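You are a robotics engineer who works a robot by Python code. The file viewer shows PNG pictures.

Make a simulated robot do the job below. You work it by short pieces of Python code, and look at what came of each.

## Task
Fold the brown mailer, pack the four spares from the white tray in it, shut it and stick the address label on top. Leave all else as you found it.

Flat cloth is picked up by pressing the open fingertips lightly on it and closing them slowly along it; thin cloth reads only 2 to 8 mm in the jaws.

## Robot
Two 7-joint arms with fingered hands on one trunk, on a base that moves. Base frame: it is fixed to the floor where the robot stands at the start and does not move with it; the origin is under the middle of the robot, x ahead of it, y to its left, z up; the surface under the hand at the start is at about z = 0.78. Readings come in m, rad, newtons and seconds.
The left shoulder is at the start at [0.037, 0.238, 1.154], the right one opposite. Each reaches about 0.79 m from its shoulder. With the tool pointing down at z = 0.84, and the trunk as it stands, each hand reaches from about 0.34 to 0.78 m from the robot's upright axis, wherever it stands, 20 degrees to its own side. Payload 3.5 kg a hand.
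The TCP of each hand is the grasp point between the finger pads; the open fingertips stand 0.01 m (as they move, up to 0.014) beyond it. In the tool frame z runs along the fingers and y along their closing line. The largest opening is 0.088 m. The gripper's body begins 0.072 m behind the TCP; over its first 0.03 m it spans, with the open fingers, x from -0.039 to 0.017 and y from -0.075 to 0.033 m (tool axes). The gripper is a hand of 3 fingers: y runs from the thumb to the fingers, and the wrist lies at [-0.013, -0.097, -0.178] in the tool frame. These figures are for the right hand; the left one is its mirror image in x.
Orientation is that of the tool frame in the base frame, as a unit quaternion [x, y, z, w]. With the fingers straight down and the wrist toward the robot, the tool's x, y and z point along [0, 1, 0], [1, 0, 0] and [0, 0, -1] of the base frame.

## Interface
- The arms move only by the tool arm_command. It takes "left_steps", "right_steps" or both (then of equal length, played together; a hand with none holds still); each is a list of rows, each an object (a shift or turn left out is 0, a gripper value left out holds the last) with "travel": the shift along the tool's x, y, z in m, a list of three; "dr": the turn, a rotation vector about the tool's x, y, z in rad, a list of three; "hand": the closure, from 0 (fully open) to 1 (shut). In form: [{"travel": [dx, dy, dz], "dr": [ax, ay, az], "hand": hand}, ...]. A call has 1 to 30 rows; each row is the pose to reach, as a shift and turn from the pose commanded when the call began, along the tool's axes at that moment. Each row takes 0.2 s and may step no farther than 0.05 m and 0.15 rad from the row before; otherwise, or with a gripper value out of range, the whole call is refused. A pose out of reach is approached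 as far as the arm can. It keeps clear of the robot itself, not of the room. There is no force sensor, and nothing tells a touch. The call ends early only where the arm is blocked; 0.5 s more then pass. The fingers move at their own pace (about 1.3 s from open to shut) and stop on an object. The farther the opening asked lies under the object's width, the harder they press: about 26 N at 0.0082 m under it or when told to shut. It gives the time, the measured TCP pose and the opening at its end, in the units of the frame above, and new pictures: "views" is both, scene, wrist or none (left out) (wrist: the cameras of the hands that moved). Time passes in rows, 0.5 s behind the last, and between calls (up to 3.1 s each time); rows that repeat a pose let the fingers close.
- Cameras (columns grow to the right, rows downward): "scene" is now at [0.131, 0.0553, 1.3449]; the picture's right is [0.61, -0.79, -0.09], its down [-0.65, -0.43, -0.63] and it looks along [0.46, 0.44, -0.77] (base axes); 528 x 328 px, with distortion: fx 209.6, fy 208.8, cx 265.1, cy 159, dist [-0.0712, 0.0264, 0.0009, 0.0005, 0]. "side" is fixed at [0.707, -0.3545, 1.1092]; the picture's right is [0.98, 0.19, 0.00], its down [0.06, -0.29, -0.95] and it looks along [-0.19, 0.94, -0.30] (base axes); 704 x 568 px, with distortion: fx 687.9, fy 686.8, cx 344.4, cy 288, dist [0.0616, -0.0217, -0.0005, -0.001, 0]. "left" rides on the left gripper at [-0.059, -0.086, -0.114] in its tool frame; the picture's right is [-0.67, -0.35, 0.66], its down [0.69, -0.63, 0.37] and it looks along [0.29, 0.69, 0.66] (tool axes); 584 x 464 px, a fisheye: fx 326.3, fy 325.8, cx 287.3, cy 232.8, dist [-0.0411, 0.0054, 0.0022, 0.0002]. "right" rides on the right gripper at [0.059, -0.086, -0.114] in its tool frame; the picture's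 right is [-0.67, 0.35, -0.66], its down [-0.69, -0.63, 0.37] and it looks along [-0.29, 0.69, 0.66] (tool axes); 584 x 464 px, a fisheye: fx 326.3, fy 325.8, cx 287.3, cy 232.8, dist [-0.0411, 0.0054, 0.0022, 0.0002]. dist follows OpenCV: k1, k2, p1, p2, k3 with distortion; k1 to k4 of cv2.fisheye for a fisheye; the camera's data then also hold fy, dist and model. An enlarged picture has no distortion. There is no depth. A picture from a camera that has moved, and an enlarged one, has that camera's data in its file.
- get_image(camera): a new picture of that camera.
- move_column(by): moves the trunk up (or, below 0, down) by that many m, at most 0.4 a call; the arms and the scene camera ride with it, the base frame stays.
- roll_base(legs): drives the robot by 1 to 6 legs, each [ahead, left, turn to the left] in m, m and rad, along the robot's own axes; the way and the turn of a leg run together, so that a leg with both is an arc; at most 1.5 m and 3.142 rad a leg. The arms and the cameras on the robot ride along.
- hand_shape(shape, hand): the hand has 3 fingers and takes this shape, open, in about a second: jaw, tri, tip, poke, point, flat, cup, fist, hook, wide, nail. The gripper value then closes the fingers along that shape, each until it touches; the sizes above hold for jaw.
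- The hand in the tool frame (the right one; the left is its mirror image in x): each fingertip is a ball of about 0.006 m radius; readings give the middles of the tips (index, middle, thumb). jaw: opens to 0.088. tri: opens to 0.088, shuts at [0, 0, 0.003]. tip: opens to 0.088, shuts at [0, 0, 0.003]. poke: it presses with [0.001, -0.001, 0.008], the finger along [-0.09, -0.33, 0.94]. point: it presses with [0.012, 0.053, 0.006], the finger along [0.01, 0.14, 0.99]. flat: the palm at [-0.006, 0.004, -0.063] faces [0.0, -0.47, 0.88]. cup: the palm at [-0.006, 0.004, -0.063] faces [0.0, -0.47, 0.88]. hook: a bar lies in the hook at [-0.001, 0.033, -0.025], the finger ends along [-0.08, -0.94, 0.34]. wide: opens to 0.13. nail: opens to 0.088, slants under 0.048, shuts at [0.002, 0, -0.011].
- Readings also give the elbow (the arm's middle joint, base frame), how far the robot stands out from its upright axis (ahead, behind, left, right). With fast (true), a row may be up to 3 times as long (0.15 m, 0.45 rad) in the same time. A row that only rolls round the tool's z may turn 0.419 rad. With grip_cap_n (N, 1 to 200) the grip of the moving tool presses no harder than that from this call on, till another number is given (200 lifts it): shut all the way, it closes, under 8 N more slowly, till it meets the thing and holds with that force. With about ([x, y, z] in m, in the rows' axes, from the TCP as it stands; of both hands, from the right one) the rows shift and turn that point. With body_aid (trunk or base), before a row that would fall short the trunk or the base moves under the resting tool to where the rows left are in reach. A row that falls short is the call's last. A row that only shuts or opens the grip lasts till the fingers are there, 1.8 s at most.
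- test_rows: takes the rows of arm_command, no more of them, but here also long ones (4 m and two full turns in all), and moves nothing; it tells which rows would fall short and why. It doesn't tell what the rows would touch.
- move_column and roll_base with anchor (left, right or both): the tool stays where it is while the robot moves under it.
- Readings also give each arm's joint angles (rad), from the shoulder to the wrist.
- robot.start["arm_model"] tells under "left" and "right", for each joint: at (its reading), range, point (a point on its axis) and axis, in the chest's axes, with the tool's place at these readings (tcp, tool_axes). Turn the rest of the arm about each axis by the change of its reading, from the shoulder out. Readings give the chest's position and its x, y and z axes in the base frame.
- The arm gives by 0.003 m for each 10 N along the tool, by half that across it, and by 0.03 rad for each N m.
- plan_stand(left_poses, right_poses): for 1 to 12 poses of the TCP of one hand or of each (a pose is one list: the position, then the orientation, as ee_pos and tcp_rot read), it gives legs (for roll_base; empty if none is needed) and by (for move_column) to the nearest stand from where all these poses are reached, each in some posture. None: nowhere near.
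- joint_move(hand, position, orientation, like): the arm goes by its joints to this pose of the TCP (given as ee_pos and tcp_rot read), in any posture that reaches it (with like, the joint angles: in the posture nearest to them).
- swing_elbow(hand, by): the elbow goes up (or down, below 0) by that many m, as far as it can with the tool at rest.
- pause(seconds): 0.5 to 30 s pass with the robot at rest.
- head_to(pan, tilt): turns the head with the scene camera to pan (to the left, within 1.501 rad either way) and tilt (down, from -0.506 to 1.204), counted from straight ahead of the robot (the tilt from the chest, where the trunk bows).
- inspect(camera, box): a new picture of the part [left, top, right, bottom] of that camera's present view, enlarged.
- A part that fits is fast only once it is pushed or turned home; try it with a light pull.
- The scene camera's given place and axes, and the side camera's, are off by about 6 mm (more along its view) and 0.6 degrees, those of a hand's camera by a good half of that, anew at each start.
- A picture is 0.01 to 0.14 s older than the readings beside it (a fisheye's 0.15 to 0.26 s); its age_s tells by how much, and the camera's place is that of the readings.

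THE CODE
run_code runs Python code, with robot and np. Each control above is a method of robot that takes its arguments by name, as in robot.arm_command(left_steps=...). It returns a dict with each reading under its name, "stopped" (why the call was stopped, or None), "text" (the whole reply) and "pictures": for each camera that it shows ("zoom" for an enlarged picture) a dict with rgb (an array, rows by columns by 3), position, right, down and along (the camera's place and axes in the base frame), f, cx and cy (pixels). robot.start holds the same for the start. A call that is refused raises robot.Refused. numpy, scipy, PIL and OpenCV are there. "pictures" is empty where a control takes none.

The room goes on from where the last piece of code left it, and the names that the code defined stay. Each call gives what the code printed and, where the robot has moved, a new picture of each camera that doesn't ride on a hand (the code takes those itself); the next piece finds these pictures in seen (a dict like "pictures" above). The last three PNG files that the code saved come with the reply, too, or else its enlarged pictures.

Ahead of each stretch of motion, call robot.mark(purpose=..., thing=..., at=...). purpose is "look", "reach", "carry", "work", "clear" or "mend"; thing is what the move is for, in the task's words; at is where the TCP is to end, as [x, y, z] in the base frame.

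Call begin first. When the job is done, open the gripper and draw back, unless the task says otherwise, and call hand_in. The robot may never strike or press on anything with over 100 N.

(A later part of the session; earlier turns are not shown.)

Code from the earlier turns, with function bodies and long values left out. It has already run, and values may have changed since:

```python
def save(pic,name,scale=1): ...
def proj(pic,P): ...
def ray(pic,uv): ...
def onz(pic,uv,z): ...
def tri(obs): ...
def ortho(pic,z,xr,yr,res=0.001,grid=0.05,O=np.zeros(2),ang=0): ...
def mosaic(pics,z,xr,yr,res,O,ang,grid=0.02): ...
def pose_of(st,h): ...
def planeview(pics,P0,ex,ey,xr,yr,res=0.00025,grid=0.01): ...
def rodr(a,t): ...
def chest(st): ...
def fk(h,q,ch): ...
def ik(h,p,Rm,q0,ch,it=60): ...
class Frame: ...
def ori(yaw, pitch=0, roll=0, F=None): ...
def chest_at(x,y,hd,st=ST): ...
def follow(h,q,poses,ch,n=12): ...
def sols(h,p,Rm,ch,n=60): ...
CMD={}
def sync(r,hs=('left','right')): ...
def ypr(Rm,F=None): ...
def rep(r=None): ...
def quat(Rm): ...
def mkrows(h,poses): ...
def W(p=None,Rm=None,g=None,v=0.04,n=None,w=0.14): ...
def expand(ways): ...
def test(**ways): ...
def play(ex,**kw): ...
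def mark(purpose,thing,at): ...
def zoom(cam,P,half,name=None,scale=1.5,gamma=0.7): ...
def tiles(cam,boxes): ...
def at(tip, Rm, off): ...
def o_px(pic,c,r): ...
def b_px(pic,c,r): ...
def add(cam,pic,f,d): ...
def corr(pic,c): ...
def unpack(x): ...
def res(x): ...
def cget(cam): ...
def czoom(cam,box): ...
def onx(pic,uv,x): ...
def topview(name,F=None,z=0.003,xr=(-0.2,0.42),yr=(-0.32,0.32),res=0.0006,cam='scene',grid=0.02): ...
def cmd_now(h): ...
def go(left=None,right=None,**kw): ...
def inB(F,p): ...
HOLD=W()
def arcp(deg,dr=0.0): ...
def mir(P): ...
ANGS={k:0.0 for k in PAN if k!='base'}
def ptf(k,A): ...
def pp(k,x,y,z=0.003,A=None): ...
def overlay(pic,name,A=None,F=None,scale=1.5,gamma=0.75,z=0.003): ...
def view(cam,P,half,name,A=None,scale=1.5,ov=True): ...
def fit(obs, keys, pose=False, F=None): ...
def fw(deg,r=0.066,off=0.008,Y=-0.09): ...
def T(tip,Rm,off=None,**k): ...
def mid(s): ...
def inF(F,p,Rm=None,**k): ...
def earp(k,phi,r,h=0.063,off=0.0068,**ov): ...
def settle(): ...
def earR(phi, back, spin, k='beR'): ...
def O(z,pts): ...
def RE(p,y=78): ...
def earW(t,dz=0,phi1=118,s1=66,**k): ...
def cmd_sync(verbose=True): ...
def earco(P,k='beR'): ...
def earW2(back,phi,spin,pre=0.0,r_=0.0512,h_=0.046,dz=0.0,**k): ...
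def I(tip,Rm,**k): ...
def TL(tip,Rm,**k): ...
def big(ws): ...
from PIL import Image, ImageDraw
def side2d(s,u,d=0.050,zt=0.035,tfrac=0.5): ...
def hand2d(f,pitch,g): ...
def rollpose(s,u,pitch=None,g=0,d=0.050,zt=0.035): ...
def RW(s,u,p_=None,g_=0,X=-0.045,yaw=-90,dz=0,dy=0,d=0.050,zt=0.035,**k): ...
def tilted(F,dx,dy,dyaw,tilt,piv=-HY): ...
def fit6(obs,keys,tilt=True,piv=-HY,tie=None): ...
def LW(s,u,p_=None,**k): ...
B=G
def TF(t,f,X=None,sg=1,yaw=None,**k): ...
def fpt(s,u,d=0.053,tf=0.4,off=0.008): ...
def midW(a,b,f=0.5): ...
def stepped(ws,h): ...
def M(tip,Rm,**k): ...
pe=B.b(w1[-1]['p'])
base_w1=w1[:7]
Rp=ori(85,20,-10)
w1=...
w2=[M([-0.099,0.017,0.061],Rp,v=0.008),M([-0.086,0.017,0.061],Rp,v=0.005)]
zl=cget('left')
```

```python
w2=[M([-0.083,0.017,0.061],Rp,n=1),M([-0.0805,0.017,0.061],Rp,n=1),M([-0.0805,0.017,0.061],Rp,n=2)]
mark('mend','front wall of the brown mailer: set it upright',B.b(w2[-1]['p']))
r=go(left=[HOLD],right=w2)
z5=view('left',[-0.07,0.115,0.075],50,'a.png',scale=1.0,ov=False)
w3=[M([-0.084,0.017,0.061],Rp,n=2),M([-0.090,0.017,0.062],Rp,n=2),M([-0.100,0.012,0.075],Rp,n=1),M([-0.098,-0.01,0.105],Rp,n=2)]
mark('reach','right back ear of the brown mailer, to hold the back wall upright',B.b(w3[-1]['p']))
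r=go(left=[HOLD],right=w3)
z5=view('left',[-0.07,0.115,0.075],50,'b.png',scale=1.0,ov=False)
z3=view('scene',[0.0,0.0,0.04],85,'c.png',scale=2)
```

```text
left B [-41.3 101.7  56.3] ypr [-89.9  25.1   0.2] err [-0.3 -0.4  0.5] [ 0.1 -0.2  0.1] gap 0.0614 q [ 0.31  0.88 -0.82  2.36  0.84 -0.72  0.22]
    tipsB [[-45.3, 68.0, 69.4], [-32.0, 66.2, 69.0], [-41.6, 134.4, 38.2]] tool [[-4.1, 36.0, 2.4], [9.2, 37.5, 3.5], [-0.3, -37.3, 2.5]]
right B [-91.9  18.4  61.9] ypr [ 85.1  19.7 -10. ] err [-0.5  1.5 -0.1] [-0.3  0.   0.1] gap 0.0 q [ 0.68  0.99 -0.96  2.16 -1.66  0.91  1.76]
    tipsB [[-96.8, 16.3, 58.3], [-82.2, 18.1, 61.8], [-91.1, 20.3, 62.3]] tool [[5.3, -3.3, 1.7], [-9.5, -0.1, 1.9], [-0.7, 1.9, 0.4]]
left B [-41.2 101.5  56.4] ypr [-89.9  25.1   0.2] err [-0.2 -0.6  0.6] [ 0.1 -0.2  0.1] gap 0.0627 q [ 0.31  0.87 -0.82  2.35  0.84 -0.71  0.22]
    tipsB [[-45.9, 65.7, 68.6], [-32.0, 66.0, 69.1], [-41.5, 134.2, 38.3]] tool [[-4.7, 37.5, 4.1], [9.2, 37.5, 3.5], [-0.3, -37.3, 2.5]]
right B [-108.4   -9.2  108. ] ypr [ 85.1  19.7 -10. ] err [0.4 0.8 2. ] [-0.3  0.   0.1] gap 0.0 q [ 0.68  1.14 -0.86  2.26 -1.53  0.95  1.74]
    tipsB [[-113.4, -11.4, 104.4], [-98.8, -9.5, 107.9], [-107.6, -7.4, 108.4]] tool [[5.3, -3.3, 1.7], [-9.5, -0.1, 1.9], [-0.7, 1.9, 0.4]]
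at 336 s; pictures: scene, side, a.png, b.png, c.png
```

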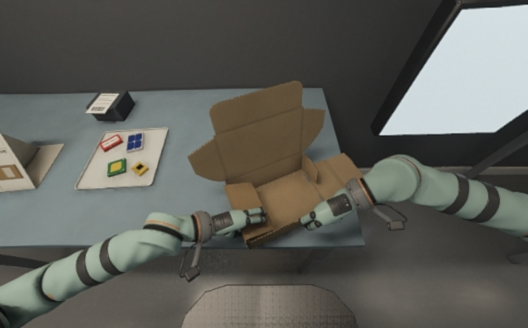

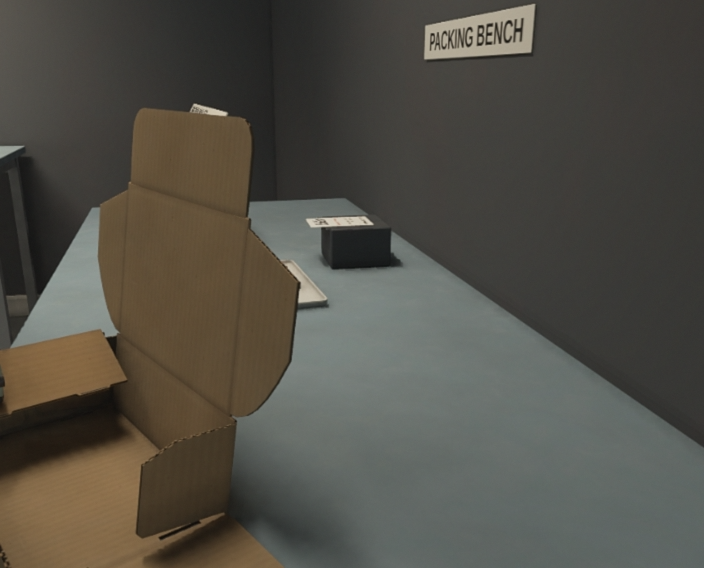

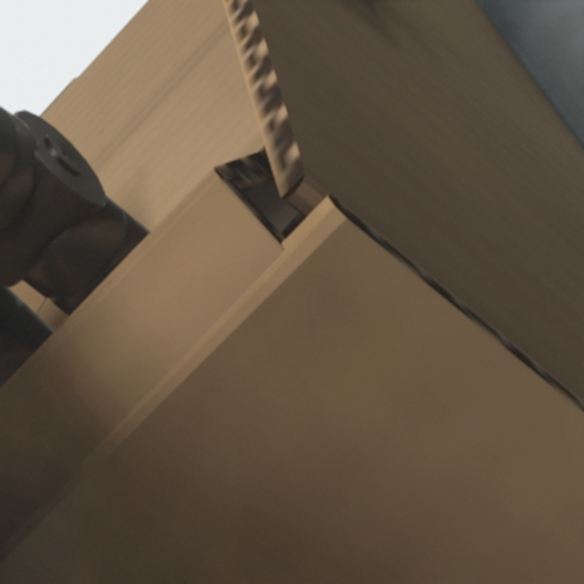

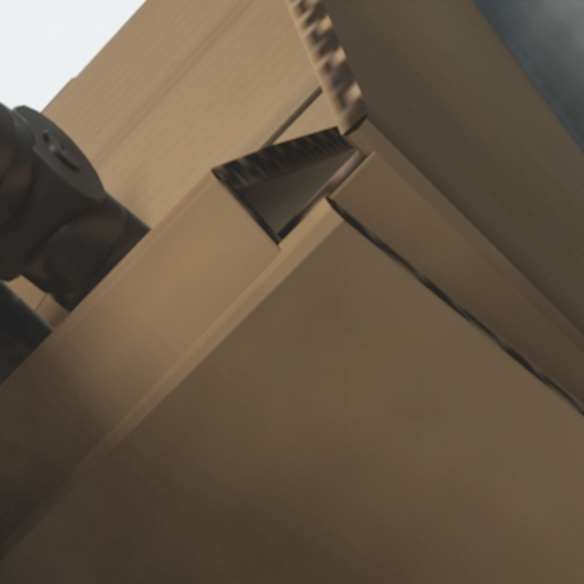

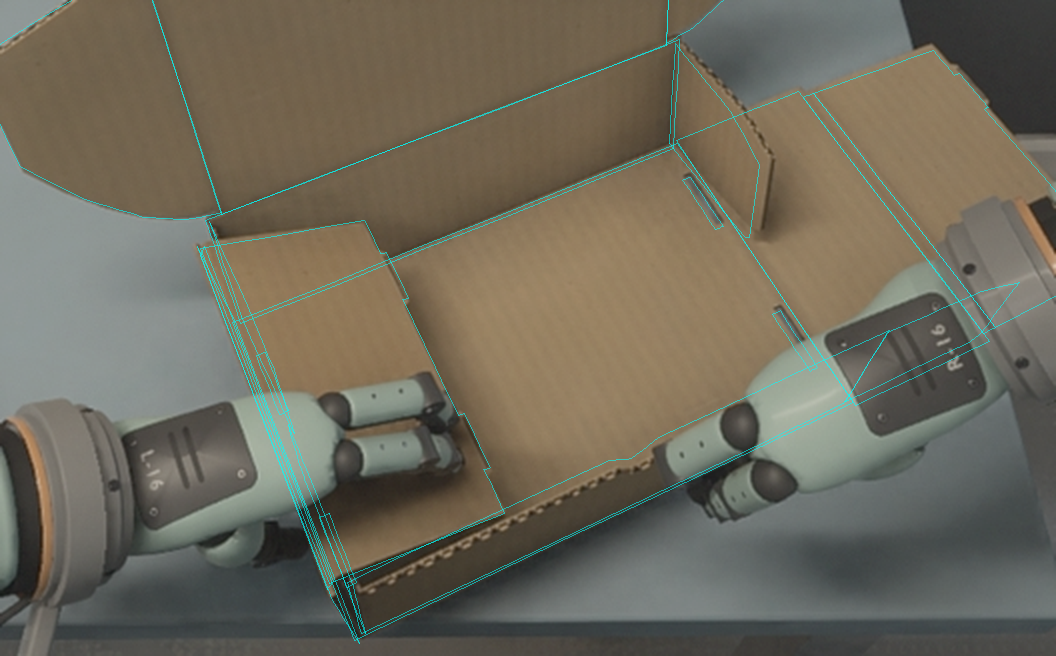

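```python
B=Frame(*B.w([0.0015,-0.0003,0]),B.deg)
def earW3(b,ph,sp,up=0.0,**k):
    w=earW2(b,ph,sp,r_=0.050,h_=0.046,**k); w['p']=w['p']-w['R'][:,2]*up; return w
w1=[W([-0.045,-0.07,0.115],ori(88,10,-12),g=0.75),earW3(80,84,64,up=0.052,g=0.5),earW3(80,84,64,up=0.0,g=0.6,v=0.02),earW3(80,84,64,g=1.0,n=1),earW3(80,84,64,g=1.0,n=1)]
w2=[earW3(83,90,65,n=1),earW3(86,97,66,pre=0.002,n=1),earW3(89,103,67,pre=0.002,n=1),earW3(90,108,68,pre=0.002,n=1)]
test(right=w1+w2)
mark('reach','right back ear of the brown mailer, to hold the back wall upright',B.b(w1[-1]['p']))
r=go(left=[HOLD],right=w1)
mark('work','hold the back wall of the brown mailer upright',B.b(w2[-1]['p']))
r=go(left=[HOLD],right=w2)
ANGS.update(front=85.5,back=89,beR=108)
z5=view('left',[-0.07,0.115,0.075],50,'b.png',scale=1.0,ov=False)
z3=view('scene',[0.0,0.0,0.04],85,'c.png',scale=2)
z1=view('side',[0.03,-0.03,0.08],250,'a.png',scale=1.5)
```

```text
TEST rows 15 every row is in reach
right fingertips at the last pose, as now bent (base frame): [[0.481, 0.058, 0.823], [0.491, 0.067, 0.828], [0.483, 0.064, 0.827]]
left B [-42.5 101.8  56.3] ypr [-89.9  25.1   0.2] err [-0.  -0.5  0.5] [ 0.1 -0.2  0.1] gap 0.0612 q [ 0.31  0.87 -0.82  2.35  0.84 -0.71  0.22]
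    tipsB [[-47.9, 67.4, 67.9], [-33.8, 68.6, 69.0], [-42.8, 134.5, 38.2]] tool [[-5.4, 36.1, 4.1], [8.7, 35.5, 2.6], [-0.3, -37.3, 2.5]]
right B [  35.7 -120.    58.4] ypr [ 95.8   1.  -15.9] err [-1.3  2.3  1. ] [-0.1  0.1  0.1] gap 0.0 q [ 1.03  0.94 -1.03  1.61 -1.61  1.26  1.24]
    tipsB [[30.7, -116.1, 55.2], [44.9, -116.0, 58.1], [36.8, -126.7, 57.3]] tool [[5.3, 4.4, 1.9], [-9.1, 3.0, 3.0], [-0.1, -6.8, 1.1]]
left B [-42.8 102.3  56.3] ypr [-89.9  25.1   0.2] err [-0.3 -0.1  0.5] [ 0.1 -0.2  0.1] gap 0.0609 q [ 0.31  0.88 -0.82  2.35  0.84 -0.71  0.22]
    tipsB [[-47.2, 68.4, 68.6], [-33.0, 67.2, 68.7], [-43.1, 135.0, 38.2]] tool [[-4.5, 35.9, 3.2], [9.7, 37.0, 3.6], [-0.3, -37.3, 2.5]]
right B [ 31.7 -99.2  50.8] ypr [ 72.    0.5 -22.2] err [-1.2  2.3  2.8] [ 0.3 -0.4  0.1] gap 0.0 q [ 0.87  0.98 -0.98  1.92 -2.06  0.9   2.05]
    tipsB [[29.1, -93.7, 47.1], [39.9, -99.2, 51.5], [30.1, -105.1, 48.7]] tool [[5.3, 4.4, 1.9], [-7.5, 2.5, 2.3], [0.5, -6.1, 2.0]]
at 342 s; pictures: scene, side, b.png, c.png, a.png
```

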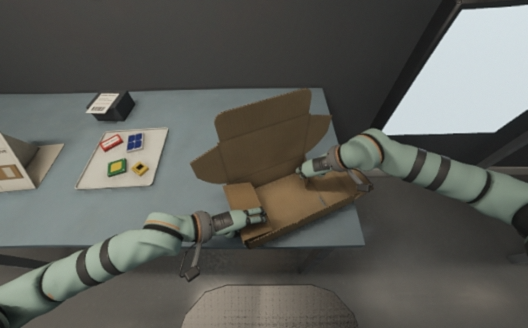

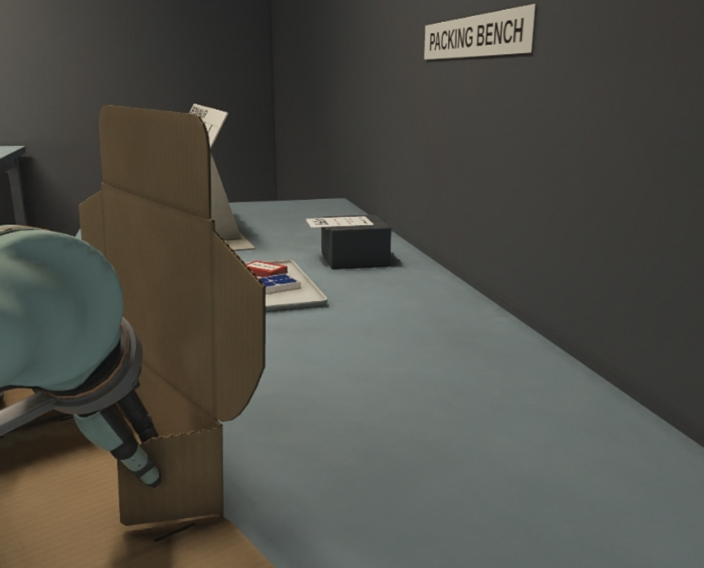

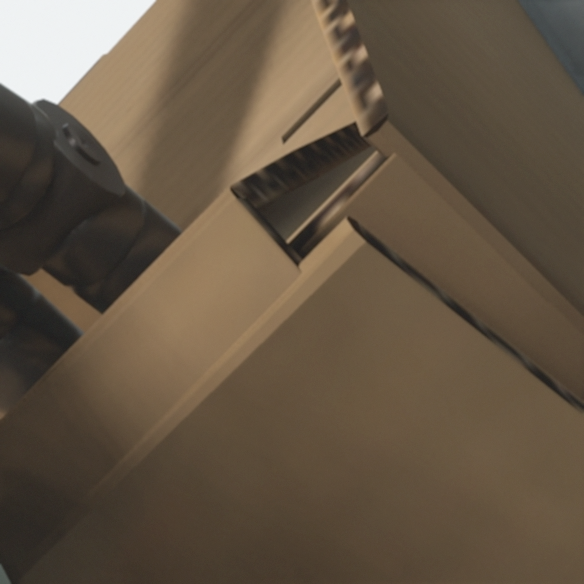

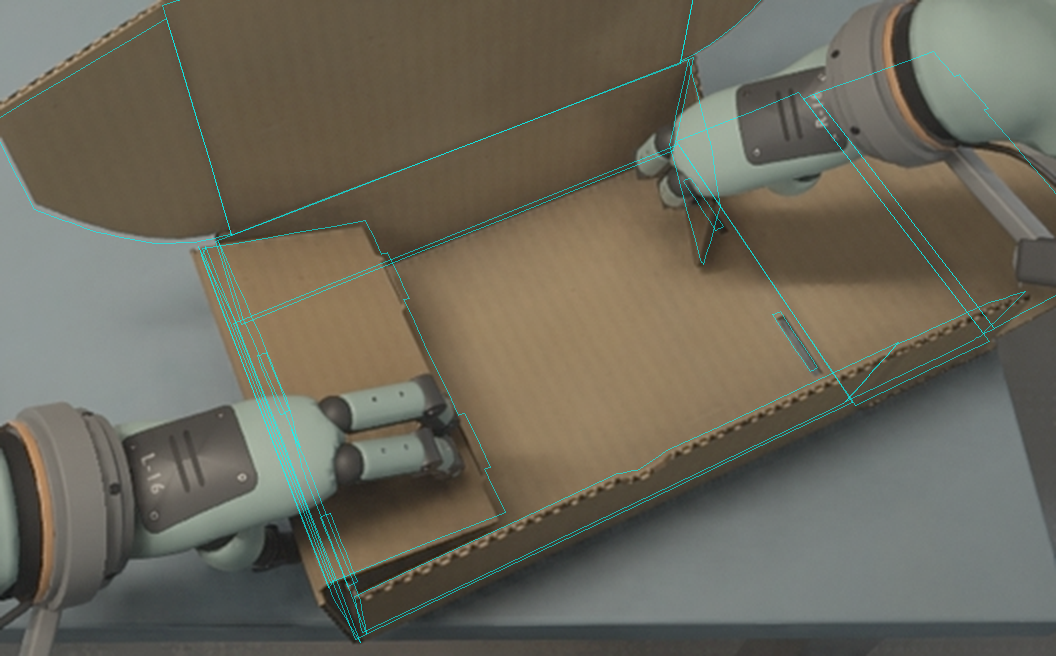

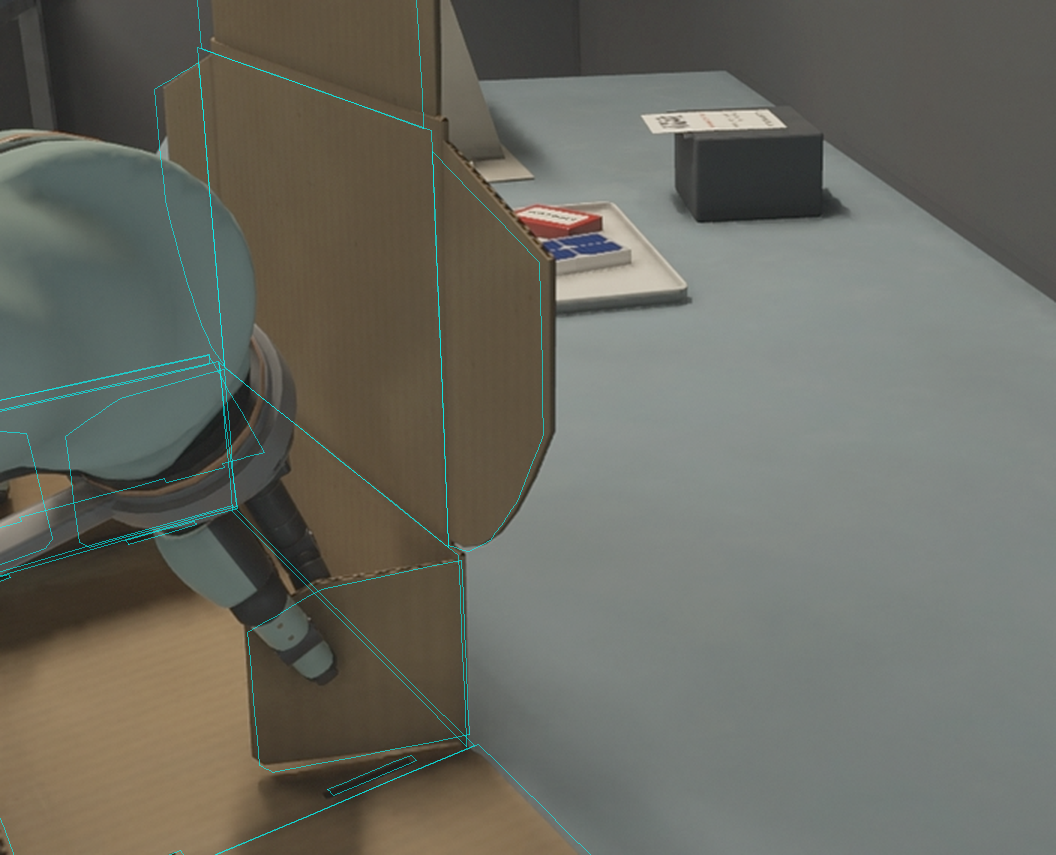

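```python
XL=-0.042
pts=[(124,38,0.036,0.061),(135,47,0.034,0.060),(146,56,0.031,0.059)]
wl=[TF((0.1335,zt),fpt(87.5,u,d=d_,tf=t/u)+[0.001,-0.0005]) for u,t,zt,d_ in pts]
print([(np.round(B.b(w['p']),3).tolist(),round(ypr(w['R'])[1]),round(w['g'],2)) for w in wl])
wl=stepped(wl,'left')
pr=B.b(CMD['right'][0]); Rr=CMD['right'][1]
mark('work','roll the left inner wall of the brown mailer in',B.b(wl[-1]['p']))
r=go(left=wl,right=[W(pr+[-0.001,0,-0.002],Rr,n=1)]); settle()
ANGS.update(sL=87.5,tL=56,iL=90)
z5=view('left',[-0.07,0.115,0.075],50,'b.png',scale=1.2,ov=False)
z4=view('scene',[-0.02,0.10,0.06],50,'a.png',scale=1.8)
z6=view('right',[0.04,0.10,0.04],75,'c.png',scale=1.4,ov=False)
```

```text
[([-0.042, 0.101, 0.049], 18, 0.35), ([-0.042, 0.104, 0.043], 13, 0.44), ([-0.042, 0.108, 0.037], 8, 0.53)]
left B [-42.5 108.3  38. ] ypr [-90.    8.5  -0.1] err [-0.5  0.8  0.6] [-0.1  0.1  0. ] gap 0.0331 q [ 0.47  0.81 -0.88  2.35  0.97 -1.17  0.48]
    tipsB [[-47.4, 88.5, 37.4], [-33.6, 85.5, 38.4], [-41.8, 129.8, 32.3]] tool [[-4.9, 19.5, 3.5], [8.9, 22.6, 3.0], [0.7, -22.1, 2.5]]
right B [ 32.2 -99.8  49.8] ypr [ 72.    0.1 -22.3] err [0.3 1.7 3.8] [-0.  -0.3  0.1] gap 0.0 q [ 0.87  0.98 -0.98  1.92 -2.07  0.9   2.05]
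    tipsB [[29.0, -94.3, 44.4], [42.7, -99.6, 51.5], [30.9, -105.4, 48.4]] tool [[6.4, 4.2, 3.2], [-9.8, 3.4, 2.2], [0.1, -5.7, 1.5]]
left B [-41.8 107.7  39.2] ypr [-90.    8.7  -0. ] err [0.2 0.2 1.8] [-0.2  0.   0. ] gap 0.0295 q [ 0.47  0.81 -0.88  2.35  0.97 -1.17  0.48]
    tipsB [[-47.6, 86.1, 38.2], [-32.9, 84.9, 39.6], [-42.0, 131.1, 31.7]] tool [[-5.8, 21.2, 4.2], [8.9, 22.6, 3.0], [-0.2, -24.2, 3.9]]
right B [  32.3 -100.    49.7] ypr [ 72.    0.2 -22.2] err [0.4 1.5 3.7] [ 0.1 -0.2  0.1] gap 0.0 q [ 0.87  0.98 -0.98  1.92 -2.07  0.9   2.05]
    tipsB [[29.1, -94.5, 44.3], [42.8, -99.8, 51.4], [31.0, -105.6, 48.3]] tool [[6.4, 4.2, 3.2], [-9.8, 3.4, 2.2], [0.1, -5.7, 1.5]]
at 344 s; pictures: scene, side, b.png, a.png, c.png
```

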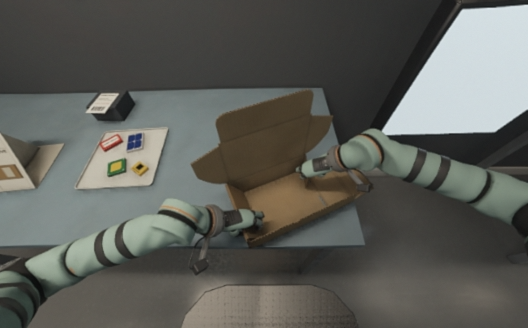

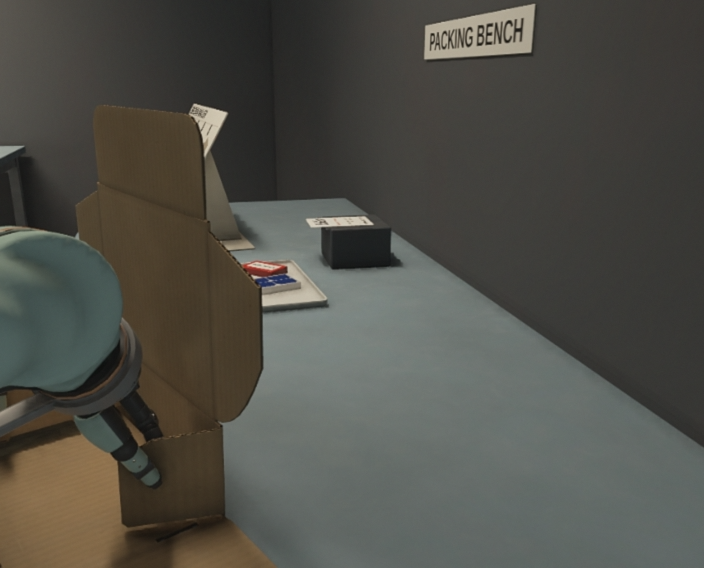

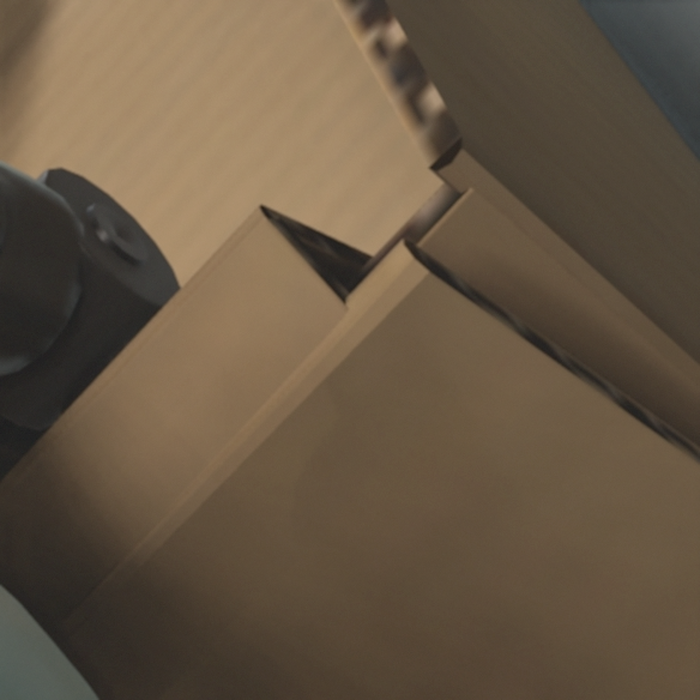

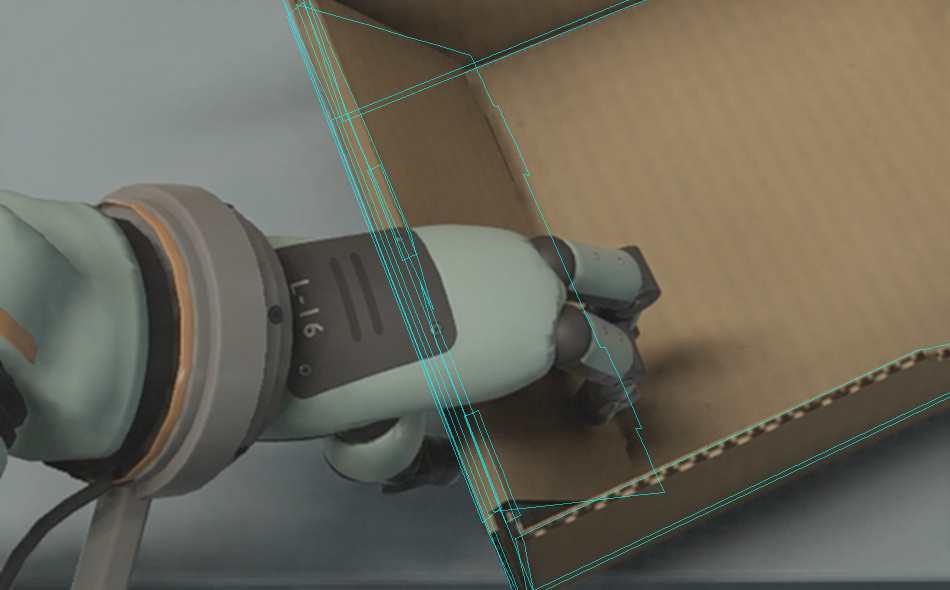

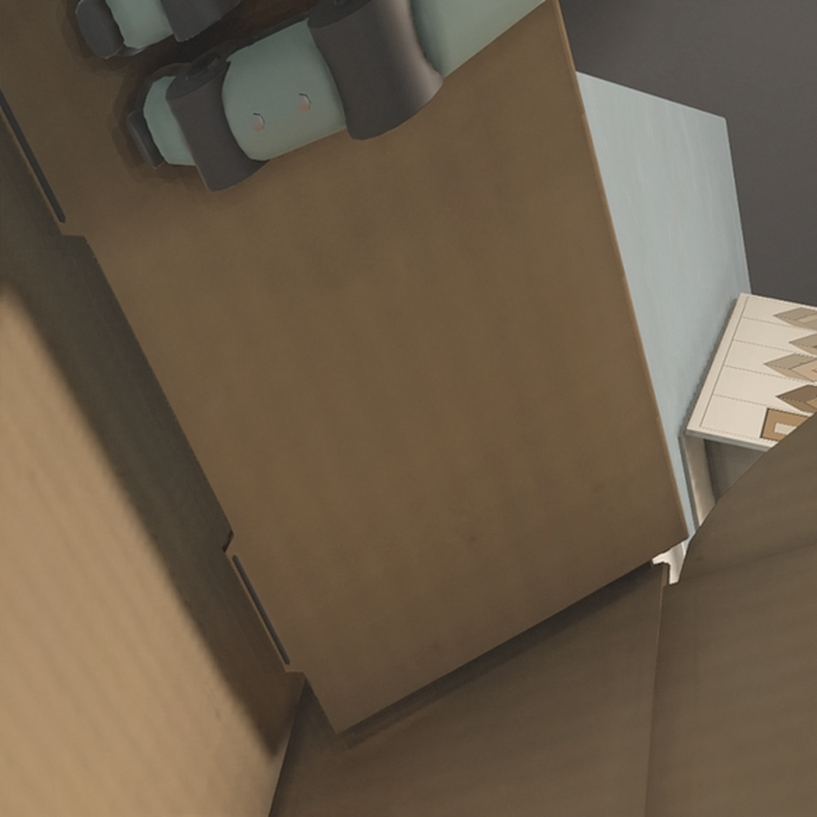

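```python
wl=[W([XL,y_,z_],ori(-90,p_),g=g_) for y_,z_,p_,g_ in ((0.1125,0.034,6,0.62),(0.1165,0.032,3,0.72),(0.120,0.031,0,0.83))]
wl=stepped(wl,'left')+[W([XL,0.120,0.031],ori(-90,0),g=1.0,n=1),W([XL,0.120,0.031],ori(-90,0),g=1.0,n=1)]
mark('work','press the left inner wall of the brown mailer against the ears',B.b(wl[-1]['p']))
r=go(left=wl,right=[HOLD]); settle()
ANGS.update(sL=90,tL=60,iL=118)
z5=view('left',[-0.07,0.115,0.075],50,'b.png',scale=1.2,ov=False)
z4=view('scene',[-0.0,0.10,0.04],50,'a.png',scale=1.8,ov=False)
z6=view('right',[0.02,0.11,0.03],75,'c.png',scale=1.6,ov=False)
```

```text
left B [-41.4 120.   31.9] ypr [-89.8   0.    0.1] err [ 0.6 -0.   0.9] [-0.  -0.1  0.2] gap 0.0083 q [ 0.56  0.79 -0.93  2.34  1.06 -1.37  0.61]
    tipsB [[-45.8, 111.6, 29.5], [-32.1, 110.8, 29.6], [-42.3, 127.3, 31.0]] tool [[-4.5, 8.3, 2.4], [9.2, 9.2, 2.3], [-0.9, -7.4, 0.9]]
right B [  32.3 -100.1   49.8] ypr [ 71.9   0.1 -22.3] err [0.4 1.3 3.8] [ 0.  -0.3 -0. ] gap 0.0 q [ 0.87  0.98 -0.98  1.92 -2.07  0.9   2.05]
    tipsB [[29.1, -94.7, 44.4], [42.8, -100.8, 50.7], [31.0, -105.7, 48.4]] tool [[6.4, 4.2, 3.2], [-9.8, 2.6, 3.0], [0.1, -5.7, 1.5]]
left B [-41.2 119.9  31.9] ypr [-89.8   0.    0.1] err [ 0.8 -0.1  0.9] [-0.  -0.1  0.2] gap 0.0084 q [ 0.56  0.79 -0.93  2.34  1.06 -1.37  0.61]
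    tipsB [[-45.7, 111.6, 29.5], [-32.0, 110.8, 29.6], [-42.2, 127.3, 31.0]] tool [[-4.5, 8.3, 2.4], [9.2, 9.2, 2.3], [-0.9, -7.4, 0.9]]
right B [  32.3 -100.1   49.8] ypr [ 71.9   0.1 -22.3] err [0.4 1.3 3.8] [ 0.  -0.3 -0. ] gap 0.0 q [ 0.87  0.98 -0.98  1.92 -2.07  0.9   2.05]
    tipsB [[29.1, -94.7, 44.4], [42.8, -100.8, 50.7], [31.0, -105.7, 48.4]] tool [[6.4, 4.2, 3.2], [-9.8, 2.6, 3.0], [0.1, -5.7, 1.5]]
at 347 s; pictures: scene, side, b.png, a.png, c.png
```

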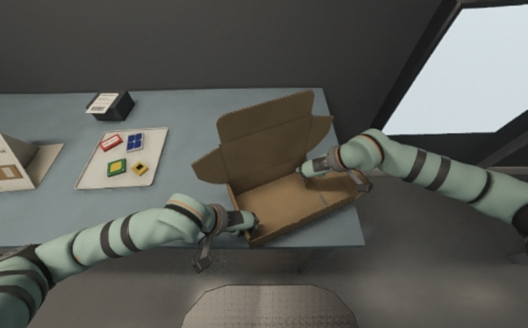

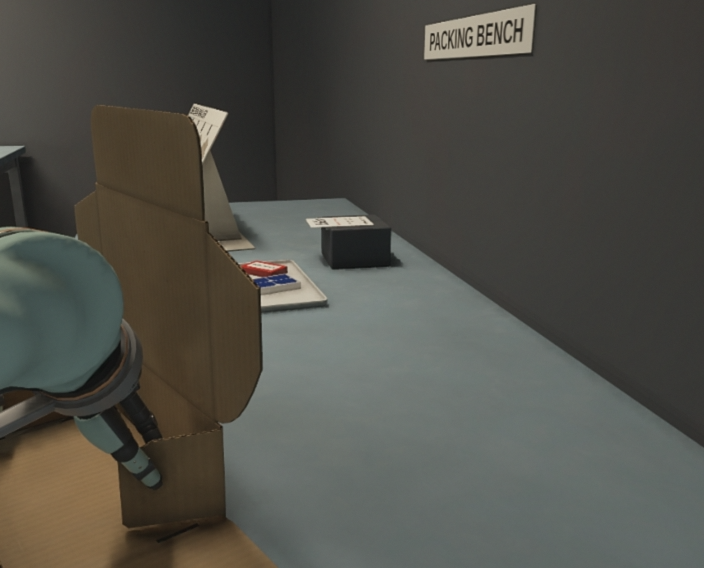

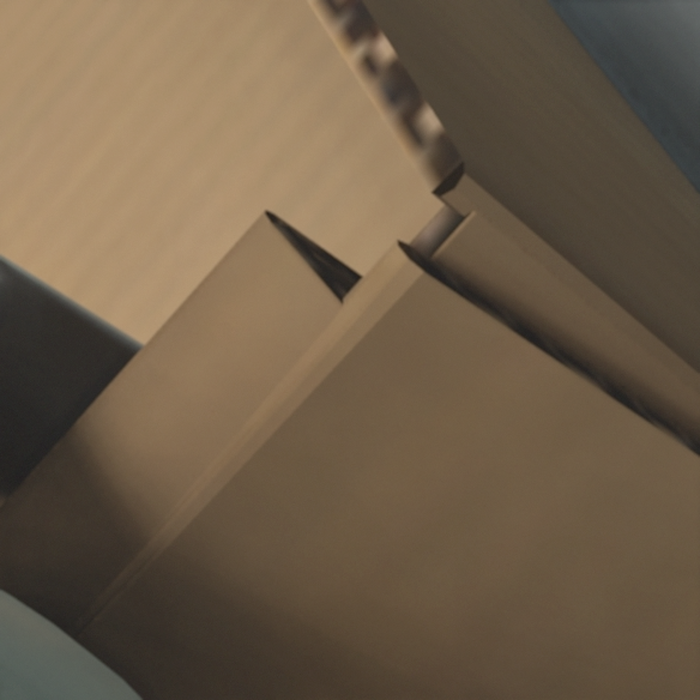

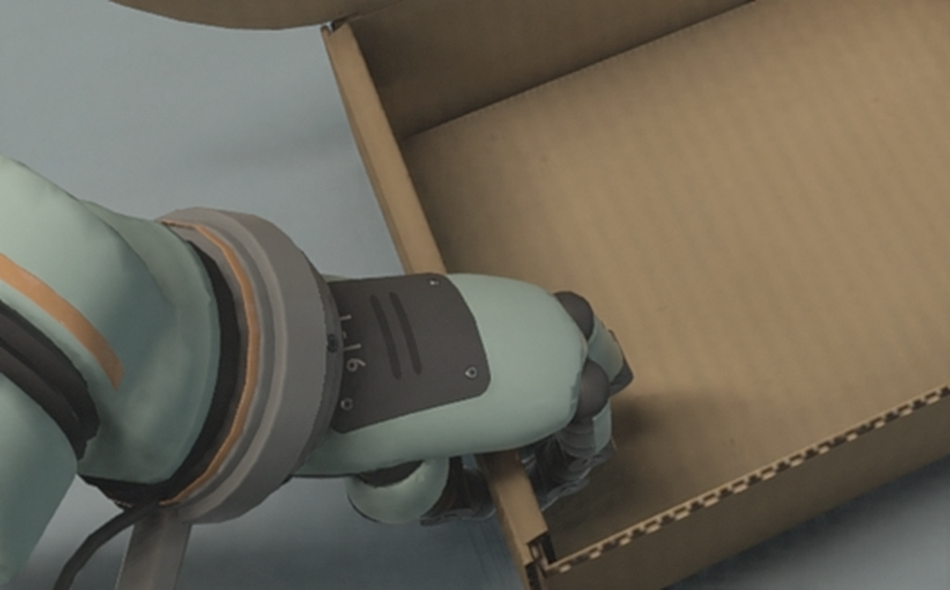

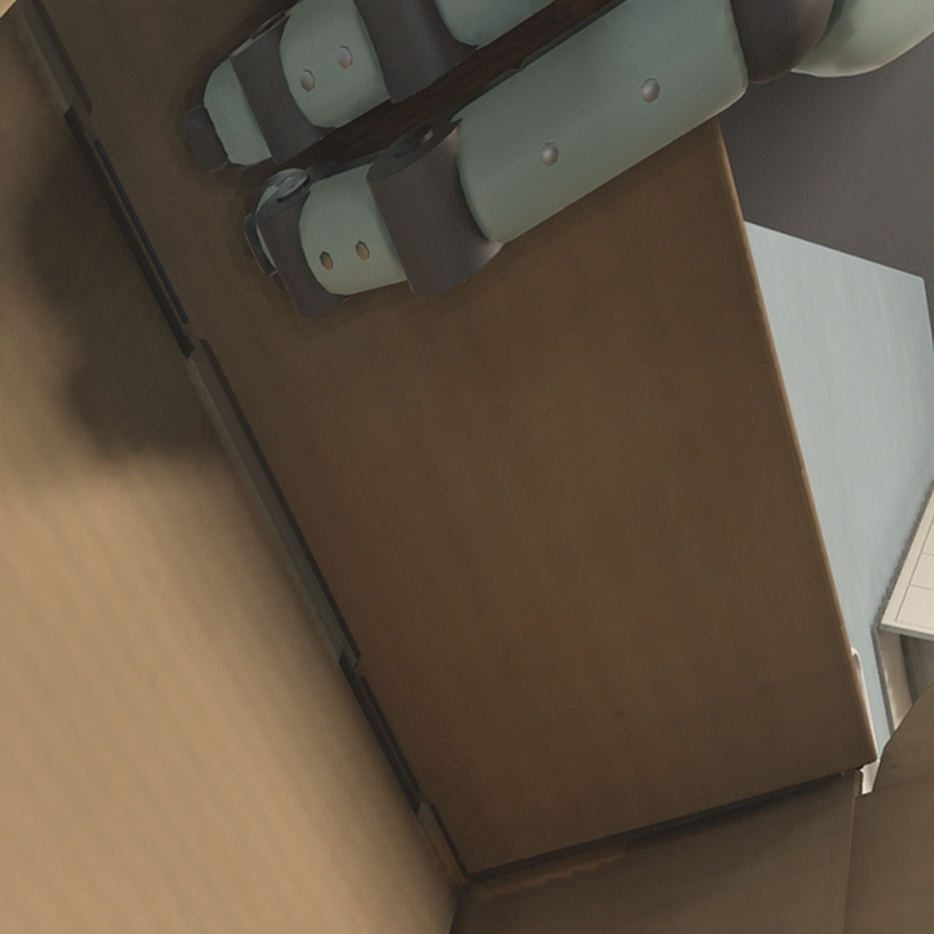

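```python
wl=[W([XL,0.120,z_],ori(-90,0),n=1) for z_ in (0.028,0.025,0.022,0.0195,0.0195)]
mark('work','press the left inner wall of the brown mailer down into its slots',B.b(wl[-1]['p']))
r=go(left=wl,right=[HOLD])
z5=view('left',[-0.07,0.115,0.075],50,'b.png',scale=1.2,ov=False)
z6=view('right',[0.02,0.11,0.03],75,'c.png',scale=1.6,ov=False)
```

```text
left B [-41.7 119.1  28.5] ypr [-89.9   0.3   0.4] err [ 0.3 -0.9  9. ] [-0.3 -0.4  0.1] gap 0.0093 q [ 0.55  0.79 -0.93  2.34  1.04 -1.35  0.59]
    tipsB [[-46.2, 110.8, 26.1], [-32.2, 110.2, 27.8], [-41.1, 126.0, 28.4]] tool [[-4.5, 8.3, 2.4], [9.5, 8.9, 0.8], [0.6, -6.9, 0.1]]
right B [ 32.2 -99.9  49.7] ypr [ 71.9  -0.  -22.2] err [0.3 1.5 3.7] [-0.1 -0.2 -0.1] gap 0.0 q [ 0.87  0.98 -0.98  1.91 -2.07  0.9   2.05]
    tipsB [[29.0, -94.5, 44.3], [42.7, -100.6, 50.6], [30.9, -105.5, 48.3]] tool [[6.4, 4.2, 3.2], [-9.8, 2.6, 3.0], [0.1, -5.7, 1.5]]
at 348 s; pictures: scene, side, b.png, c.png
```

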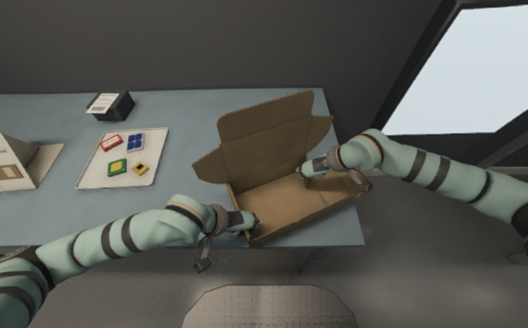

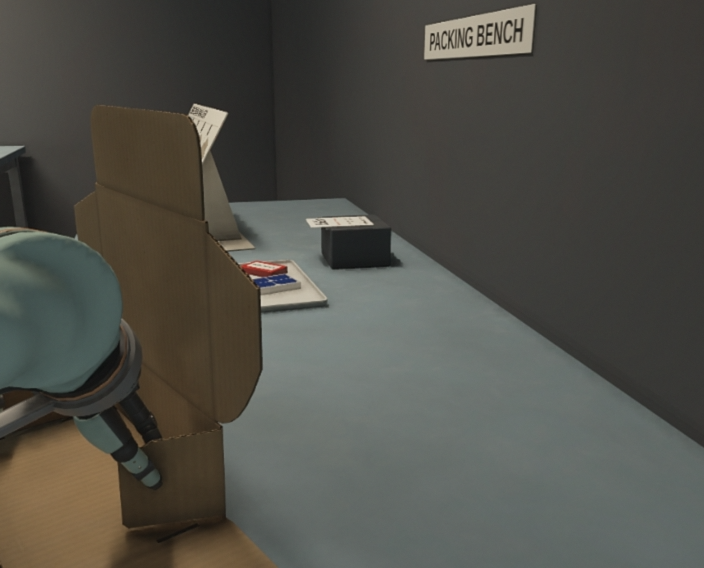

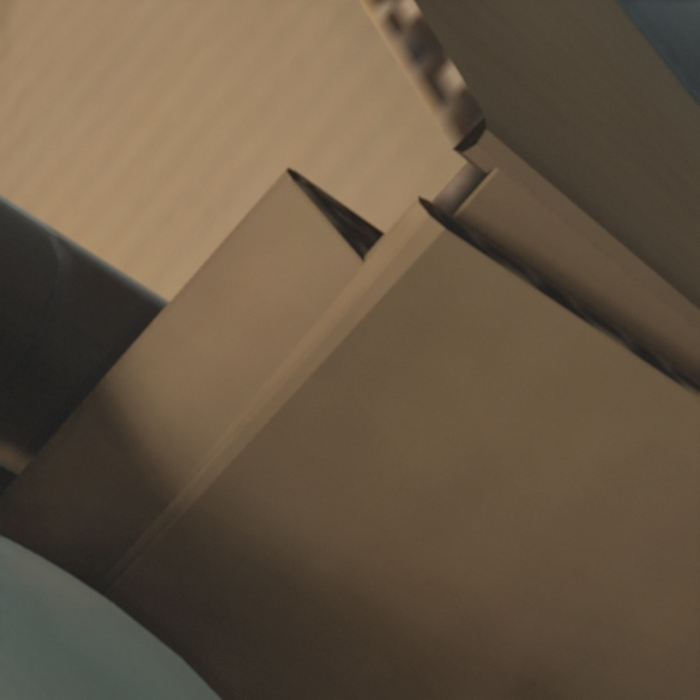

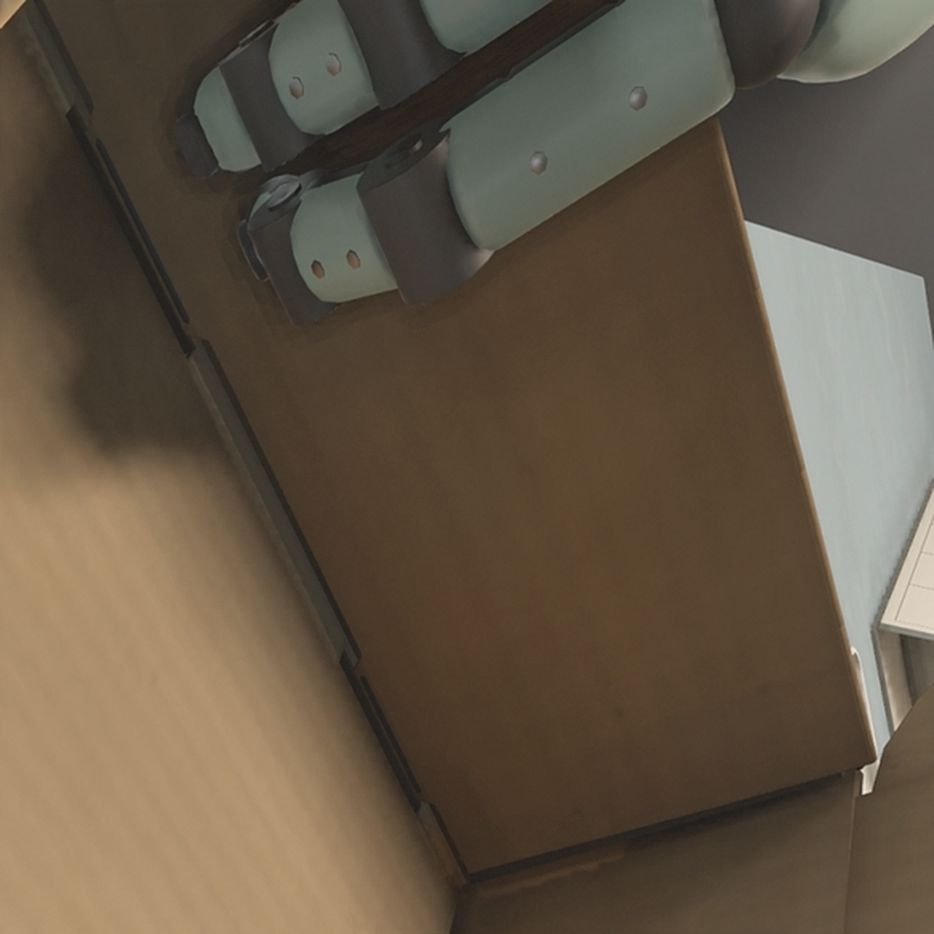

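```python
z6=view('right',[0.042,0.116,0.004],20,'c.png',scale=1.6,ov=False)
z7=view('right',[-0.042,0.116,0.004],20,'b.png',scale=1.6,ov=False)
z4=view('scene',[-0.075,0.118,0.07],14,'a.png',scale=1.6,ov=False)
from PIL import ImageOps
for z,n in ((z6,'c.png'),(z7,'b.png')):
    a=z['rgb'].astype(float); a=np.clip((a-a.min())/(np.percentile(a,80)-a.min()),0,1)**0.7*255
    Image.fromarray(a.astype(np.uint8)).resize((934,934),Image.LANCZOS).save(n)
```

```text
at 348 s; pictures: a.png, c.png, b.png
```

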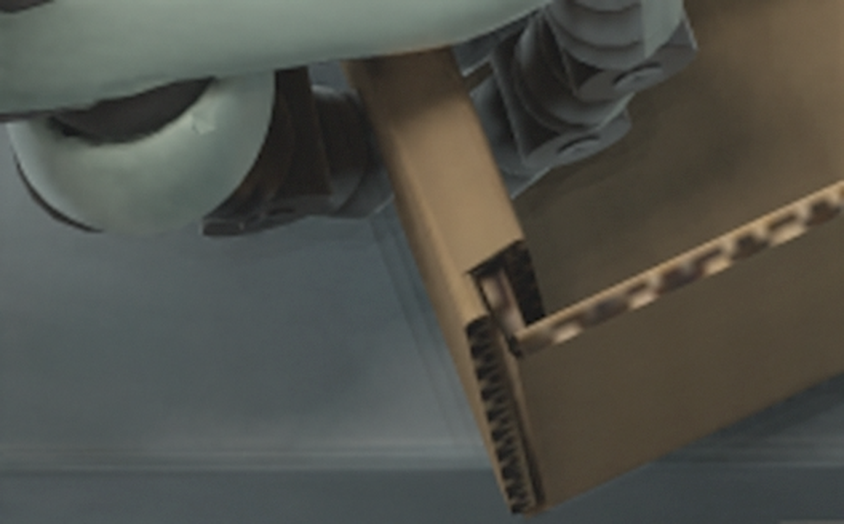

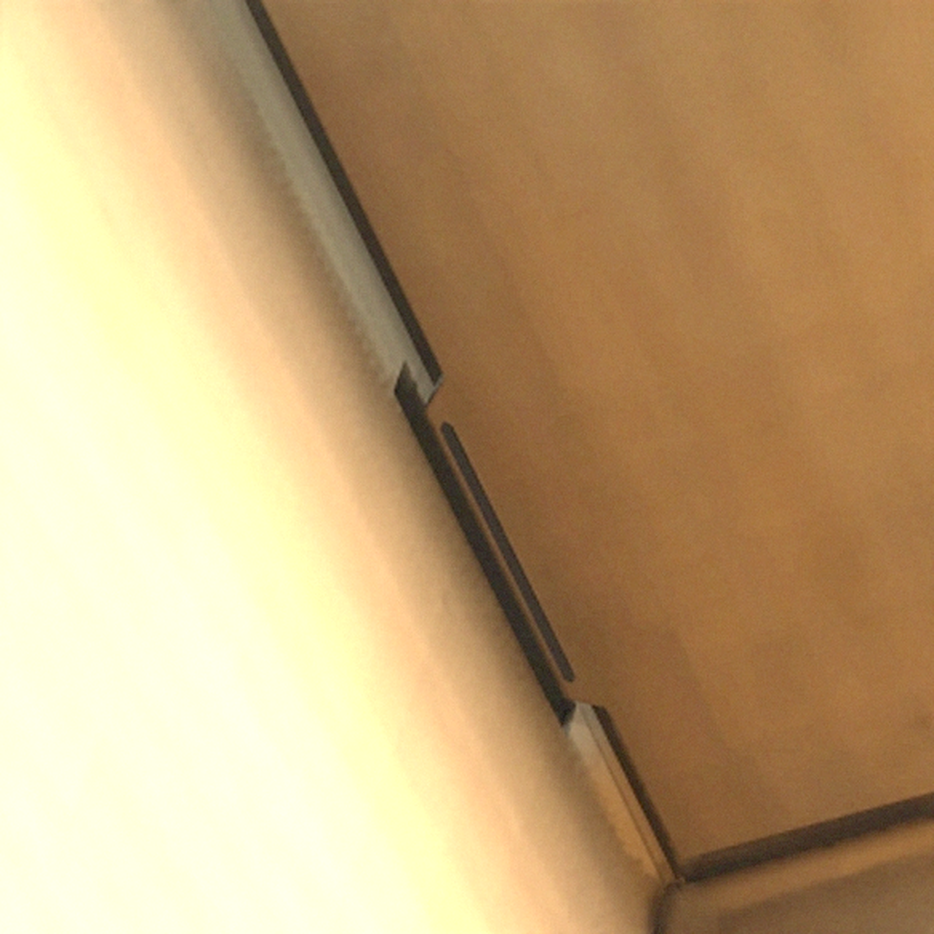

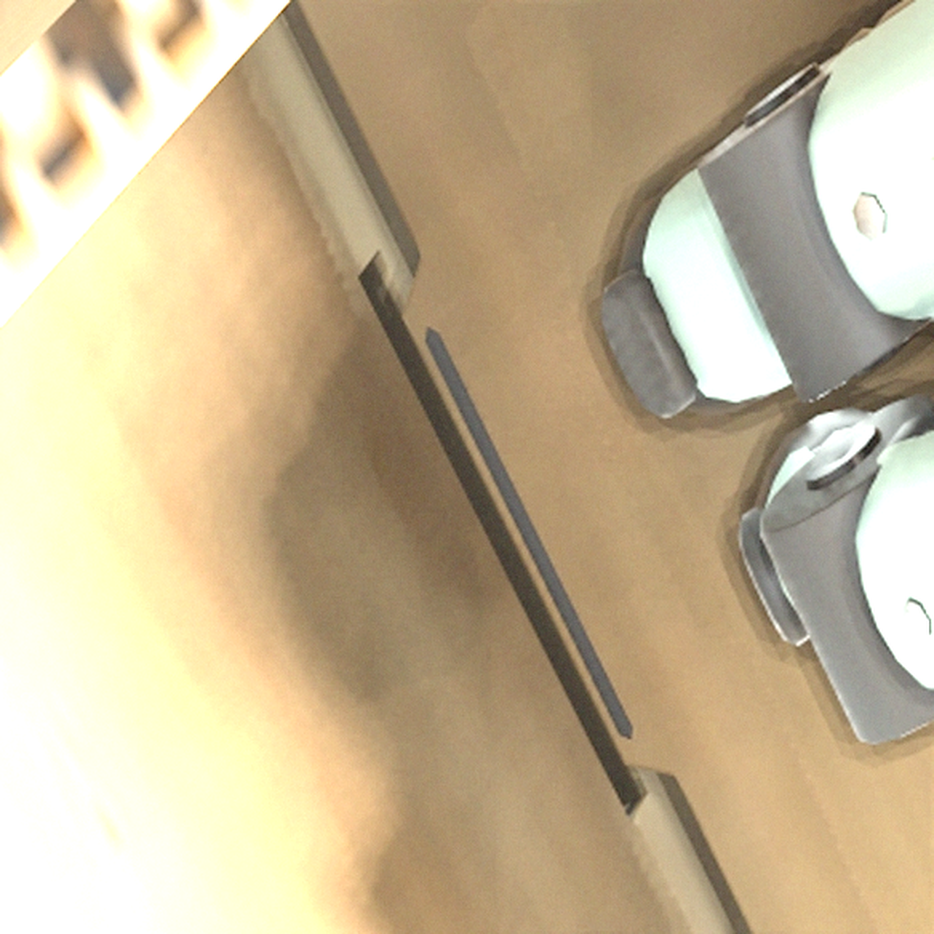

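```python
def draw(z,name,polys,scale=1.6,boost=False):
    a=z['rgb'].astype(float)
    a=np.clip((a-a.min())/(np.percentile(a,90)-a.min()),0,1)**0.7*255 if boost else (a/255)**0.75*255
    im=Image.fromarray(a.astype(np.uint8)); im=im.resize((int(im.width*scale),int(im.height*scale)),Image.LANCZOS); d=ImageDraw.Draw(im)
    for P,c in polys: d.line([tuple(np.ravel(proj(z,B.w(p)))*scale) for p in P],fill=c,width=1)
    im.save(name)
def sect(A,x=-0.076):
    return [[pp('sL',x,0.19,0,A),pp('sL',x,0.2,0,A),pp('tL',x,0.2,0,A),pp('tL',x,0.2068,0,A),pp('iL',x,0.2068,0,A),pp('iL',x,0.22,0,A)],[pp('sL',x,0.19,.003,A),pp('sL',x,0.2,.003,A),pp('tL',x,0.2068,.003,A),pp('iL',x,0.22,.003,A)]]
polys=[]
for t,c in ((35,'cyan'),(60,'red'),(90,'yellow')):
    A=dict(ANGS,sL=90,tL=t,iL=180-t); polys+=[(P,c) for P in sect(A)]
draw(z4,'a.png',polys,scale=2); draw(z5,'b.png',polys,scale=1.4)
z8=view('right',[0.07,0.116,0.04],48,'c.png',scale=1.6,ov=False)
polys=[]
for t,c in ((35,'cyan'),(60,'red'),(90,'yellow')):
    A=dict(ANGS,sL=90,tL=t,iL=180-t); polys+=[([pp('iL',x,y,0,A) for x,y in ((0.03,0.2068),(0.076,0.2068),(0.073,0.2836),(0.054,0.2836),(0.054,0.2865),(0.029,0.2865))],c)]
polys+=[([np.array([x,y,0.003]) for x,y in ((0.026,0.1184),(0.026,0.1144),(0.058,0.1144),(0.058,0.1184))],'lime'),([pp('back',x,y,0.003) for x,y in ((0.0788,0.11),(0.157,0.11),(0.157,0.12))],'lime')]
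draw(z8,'c.png',polys,scale=1.7,boost=True)
```

```text
at 348 s; pictures: a.png, b.png, c.png
```

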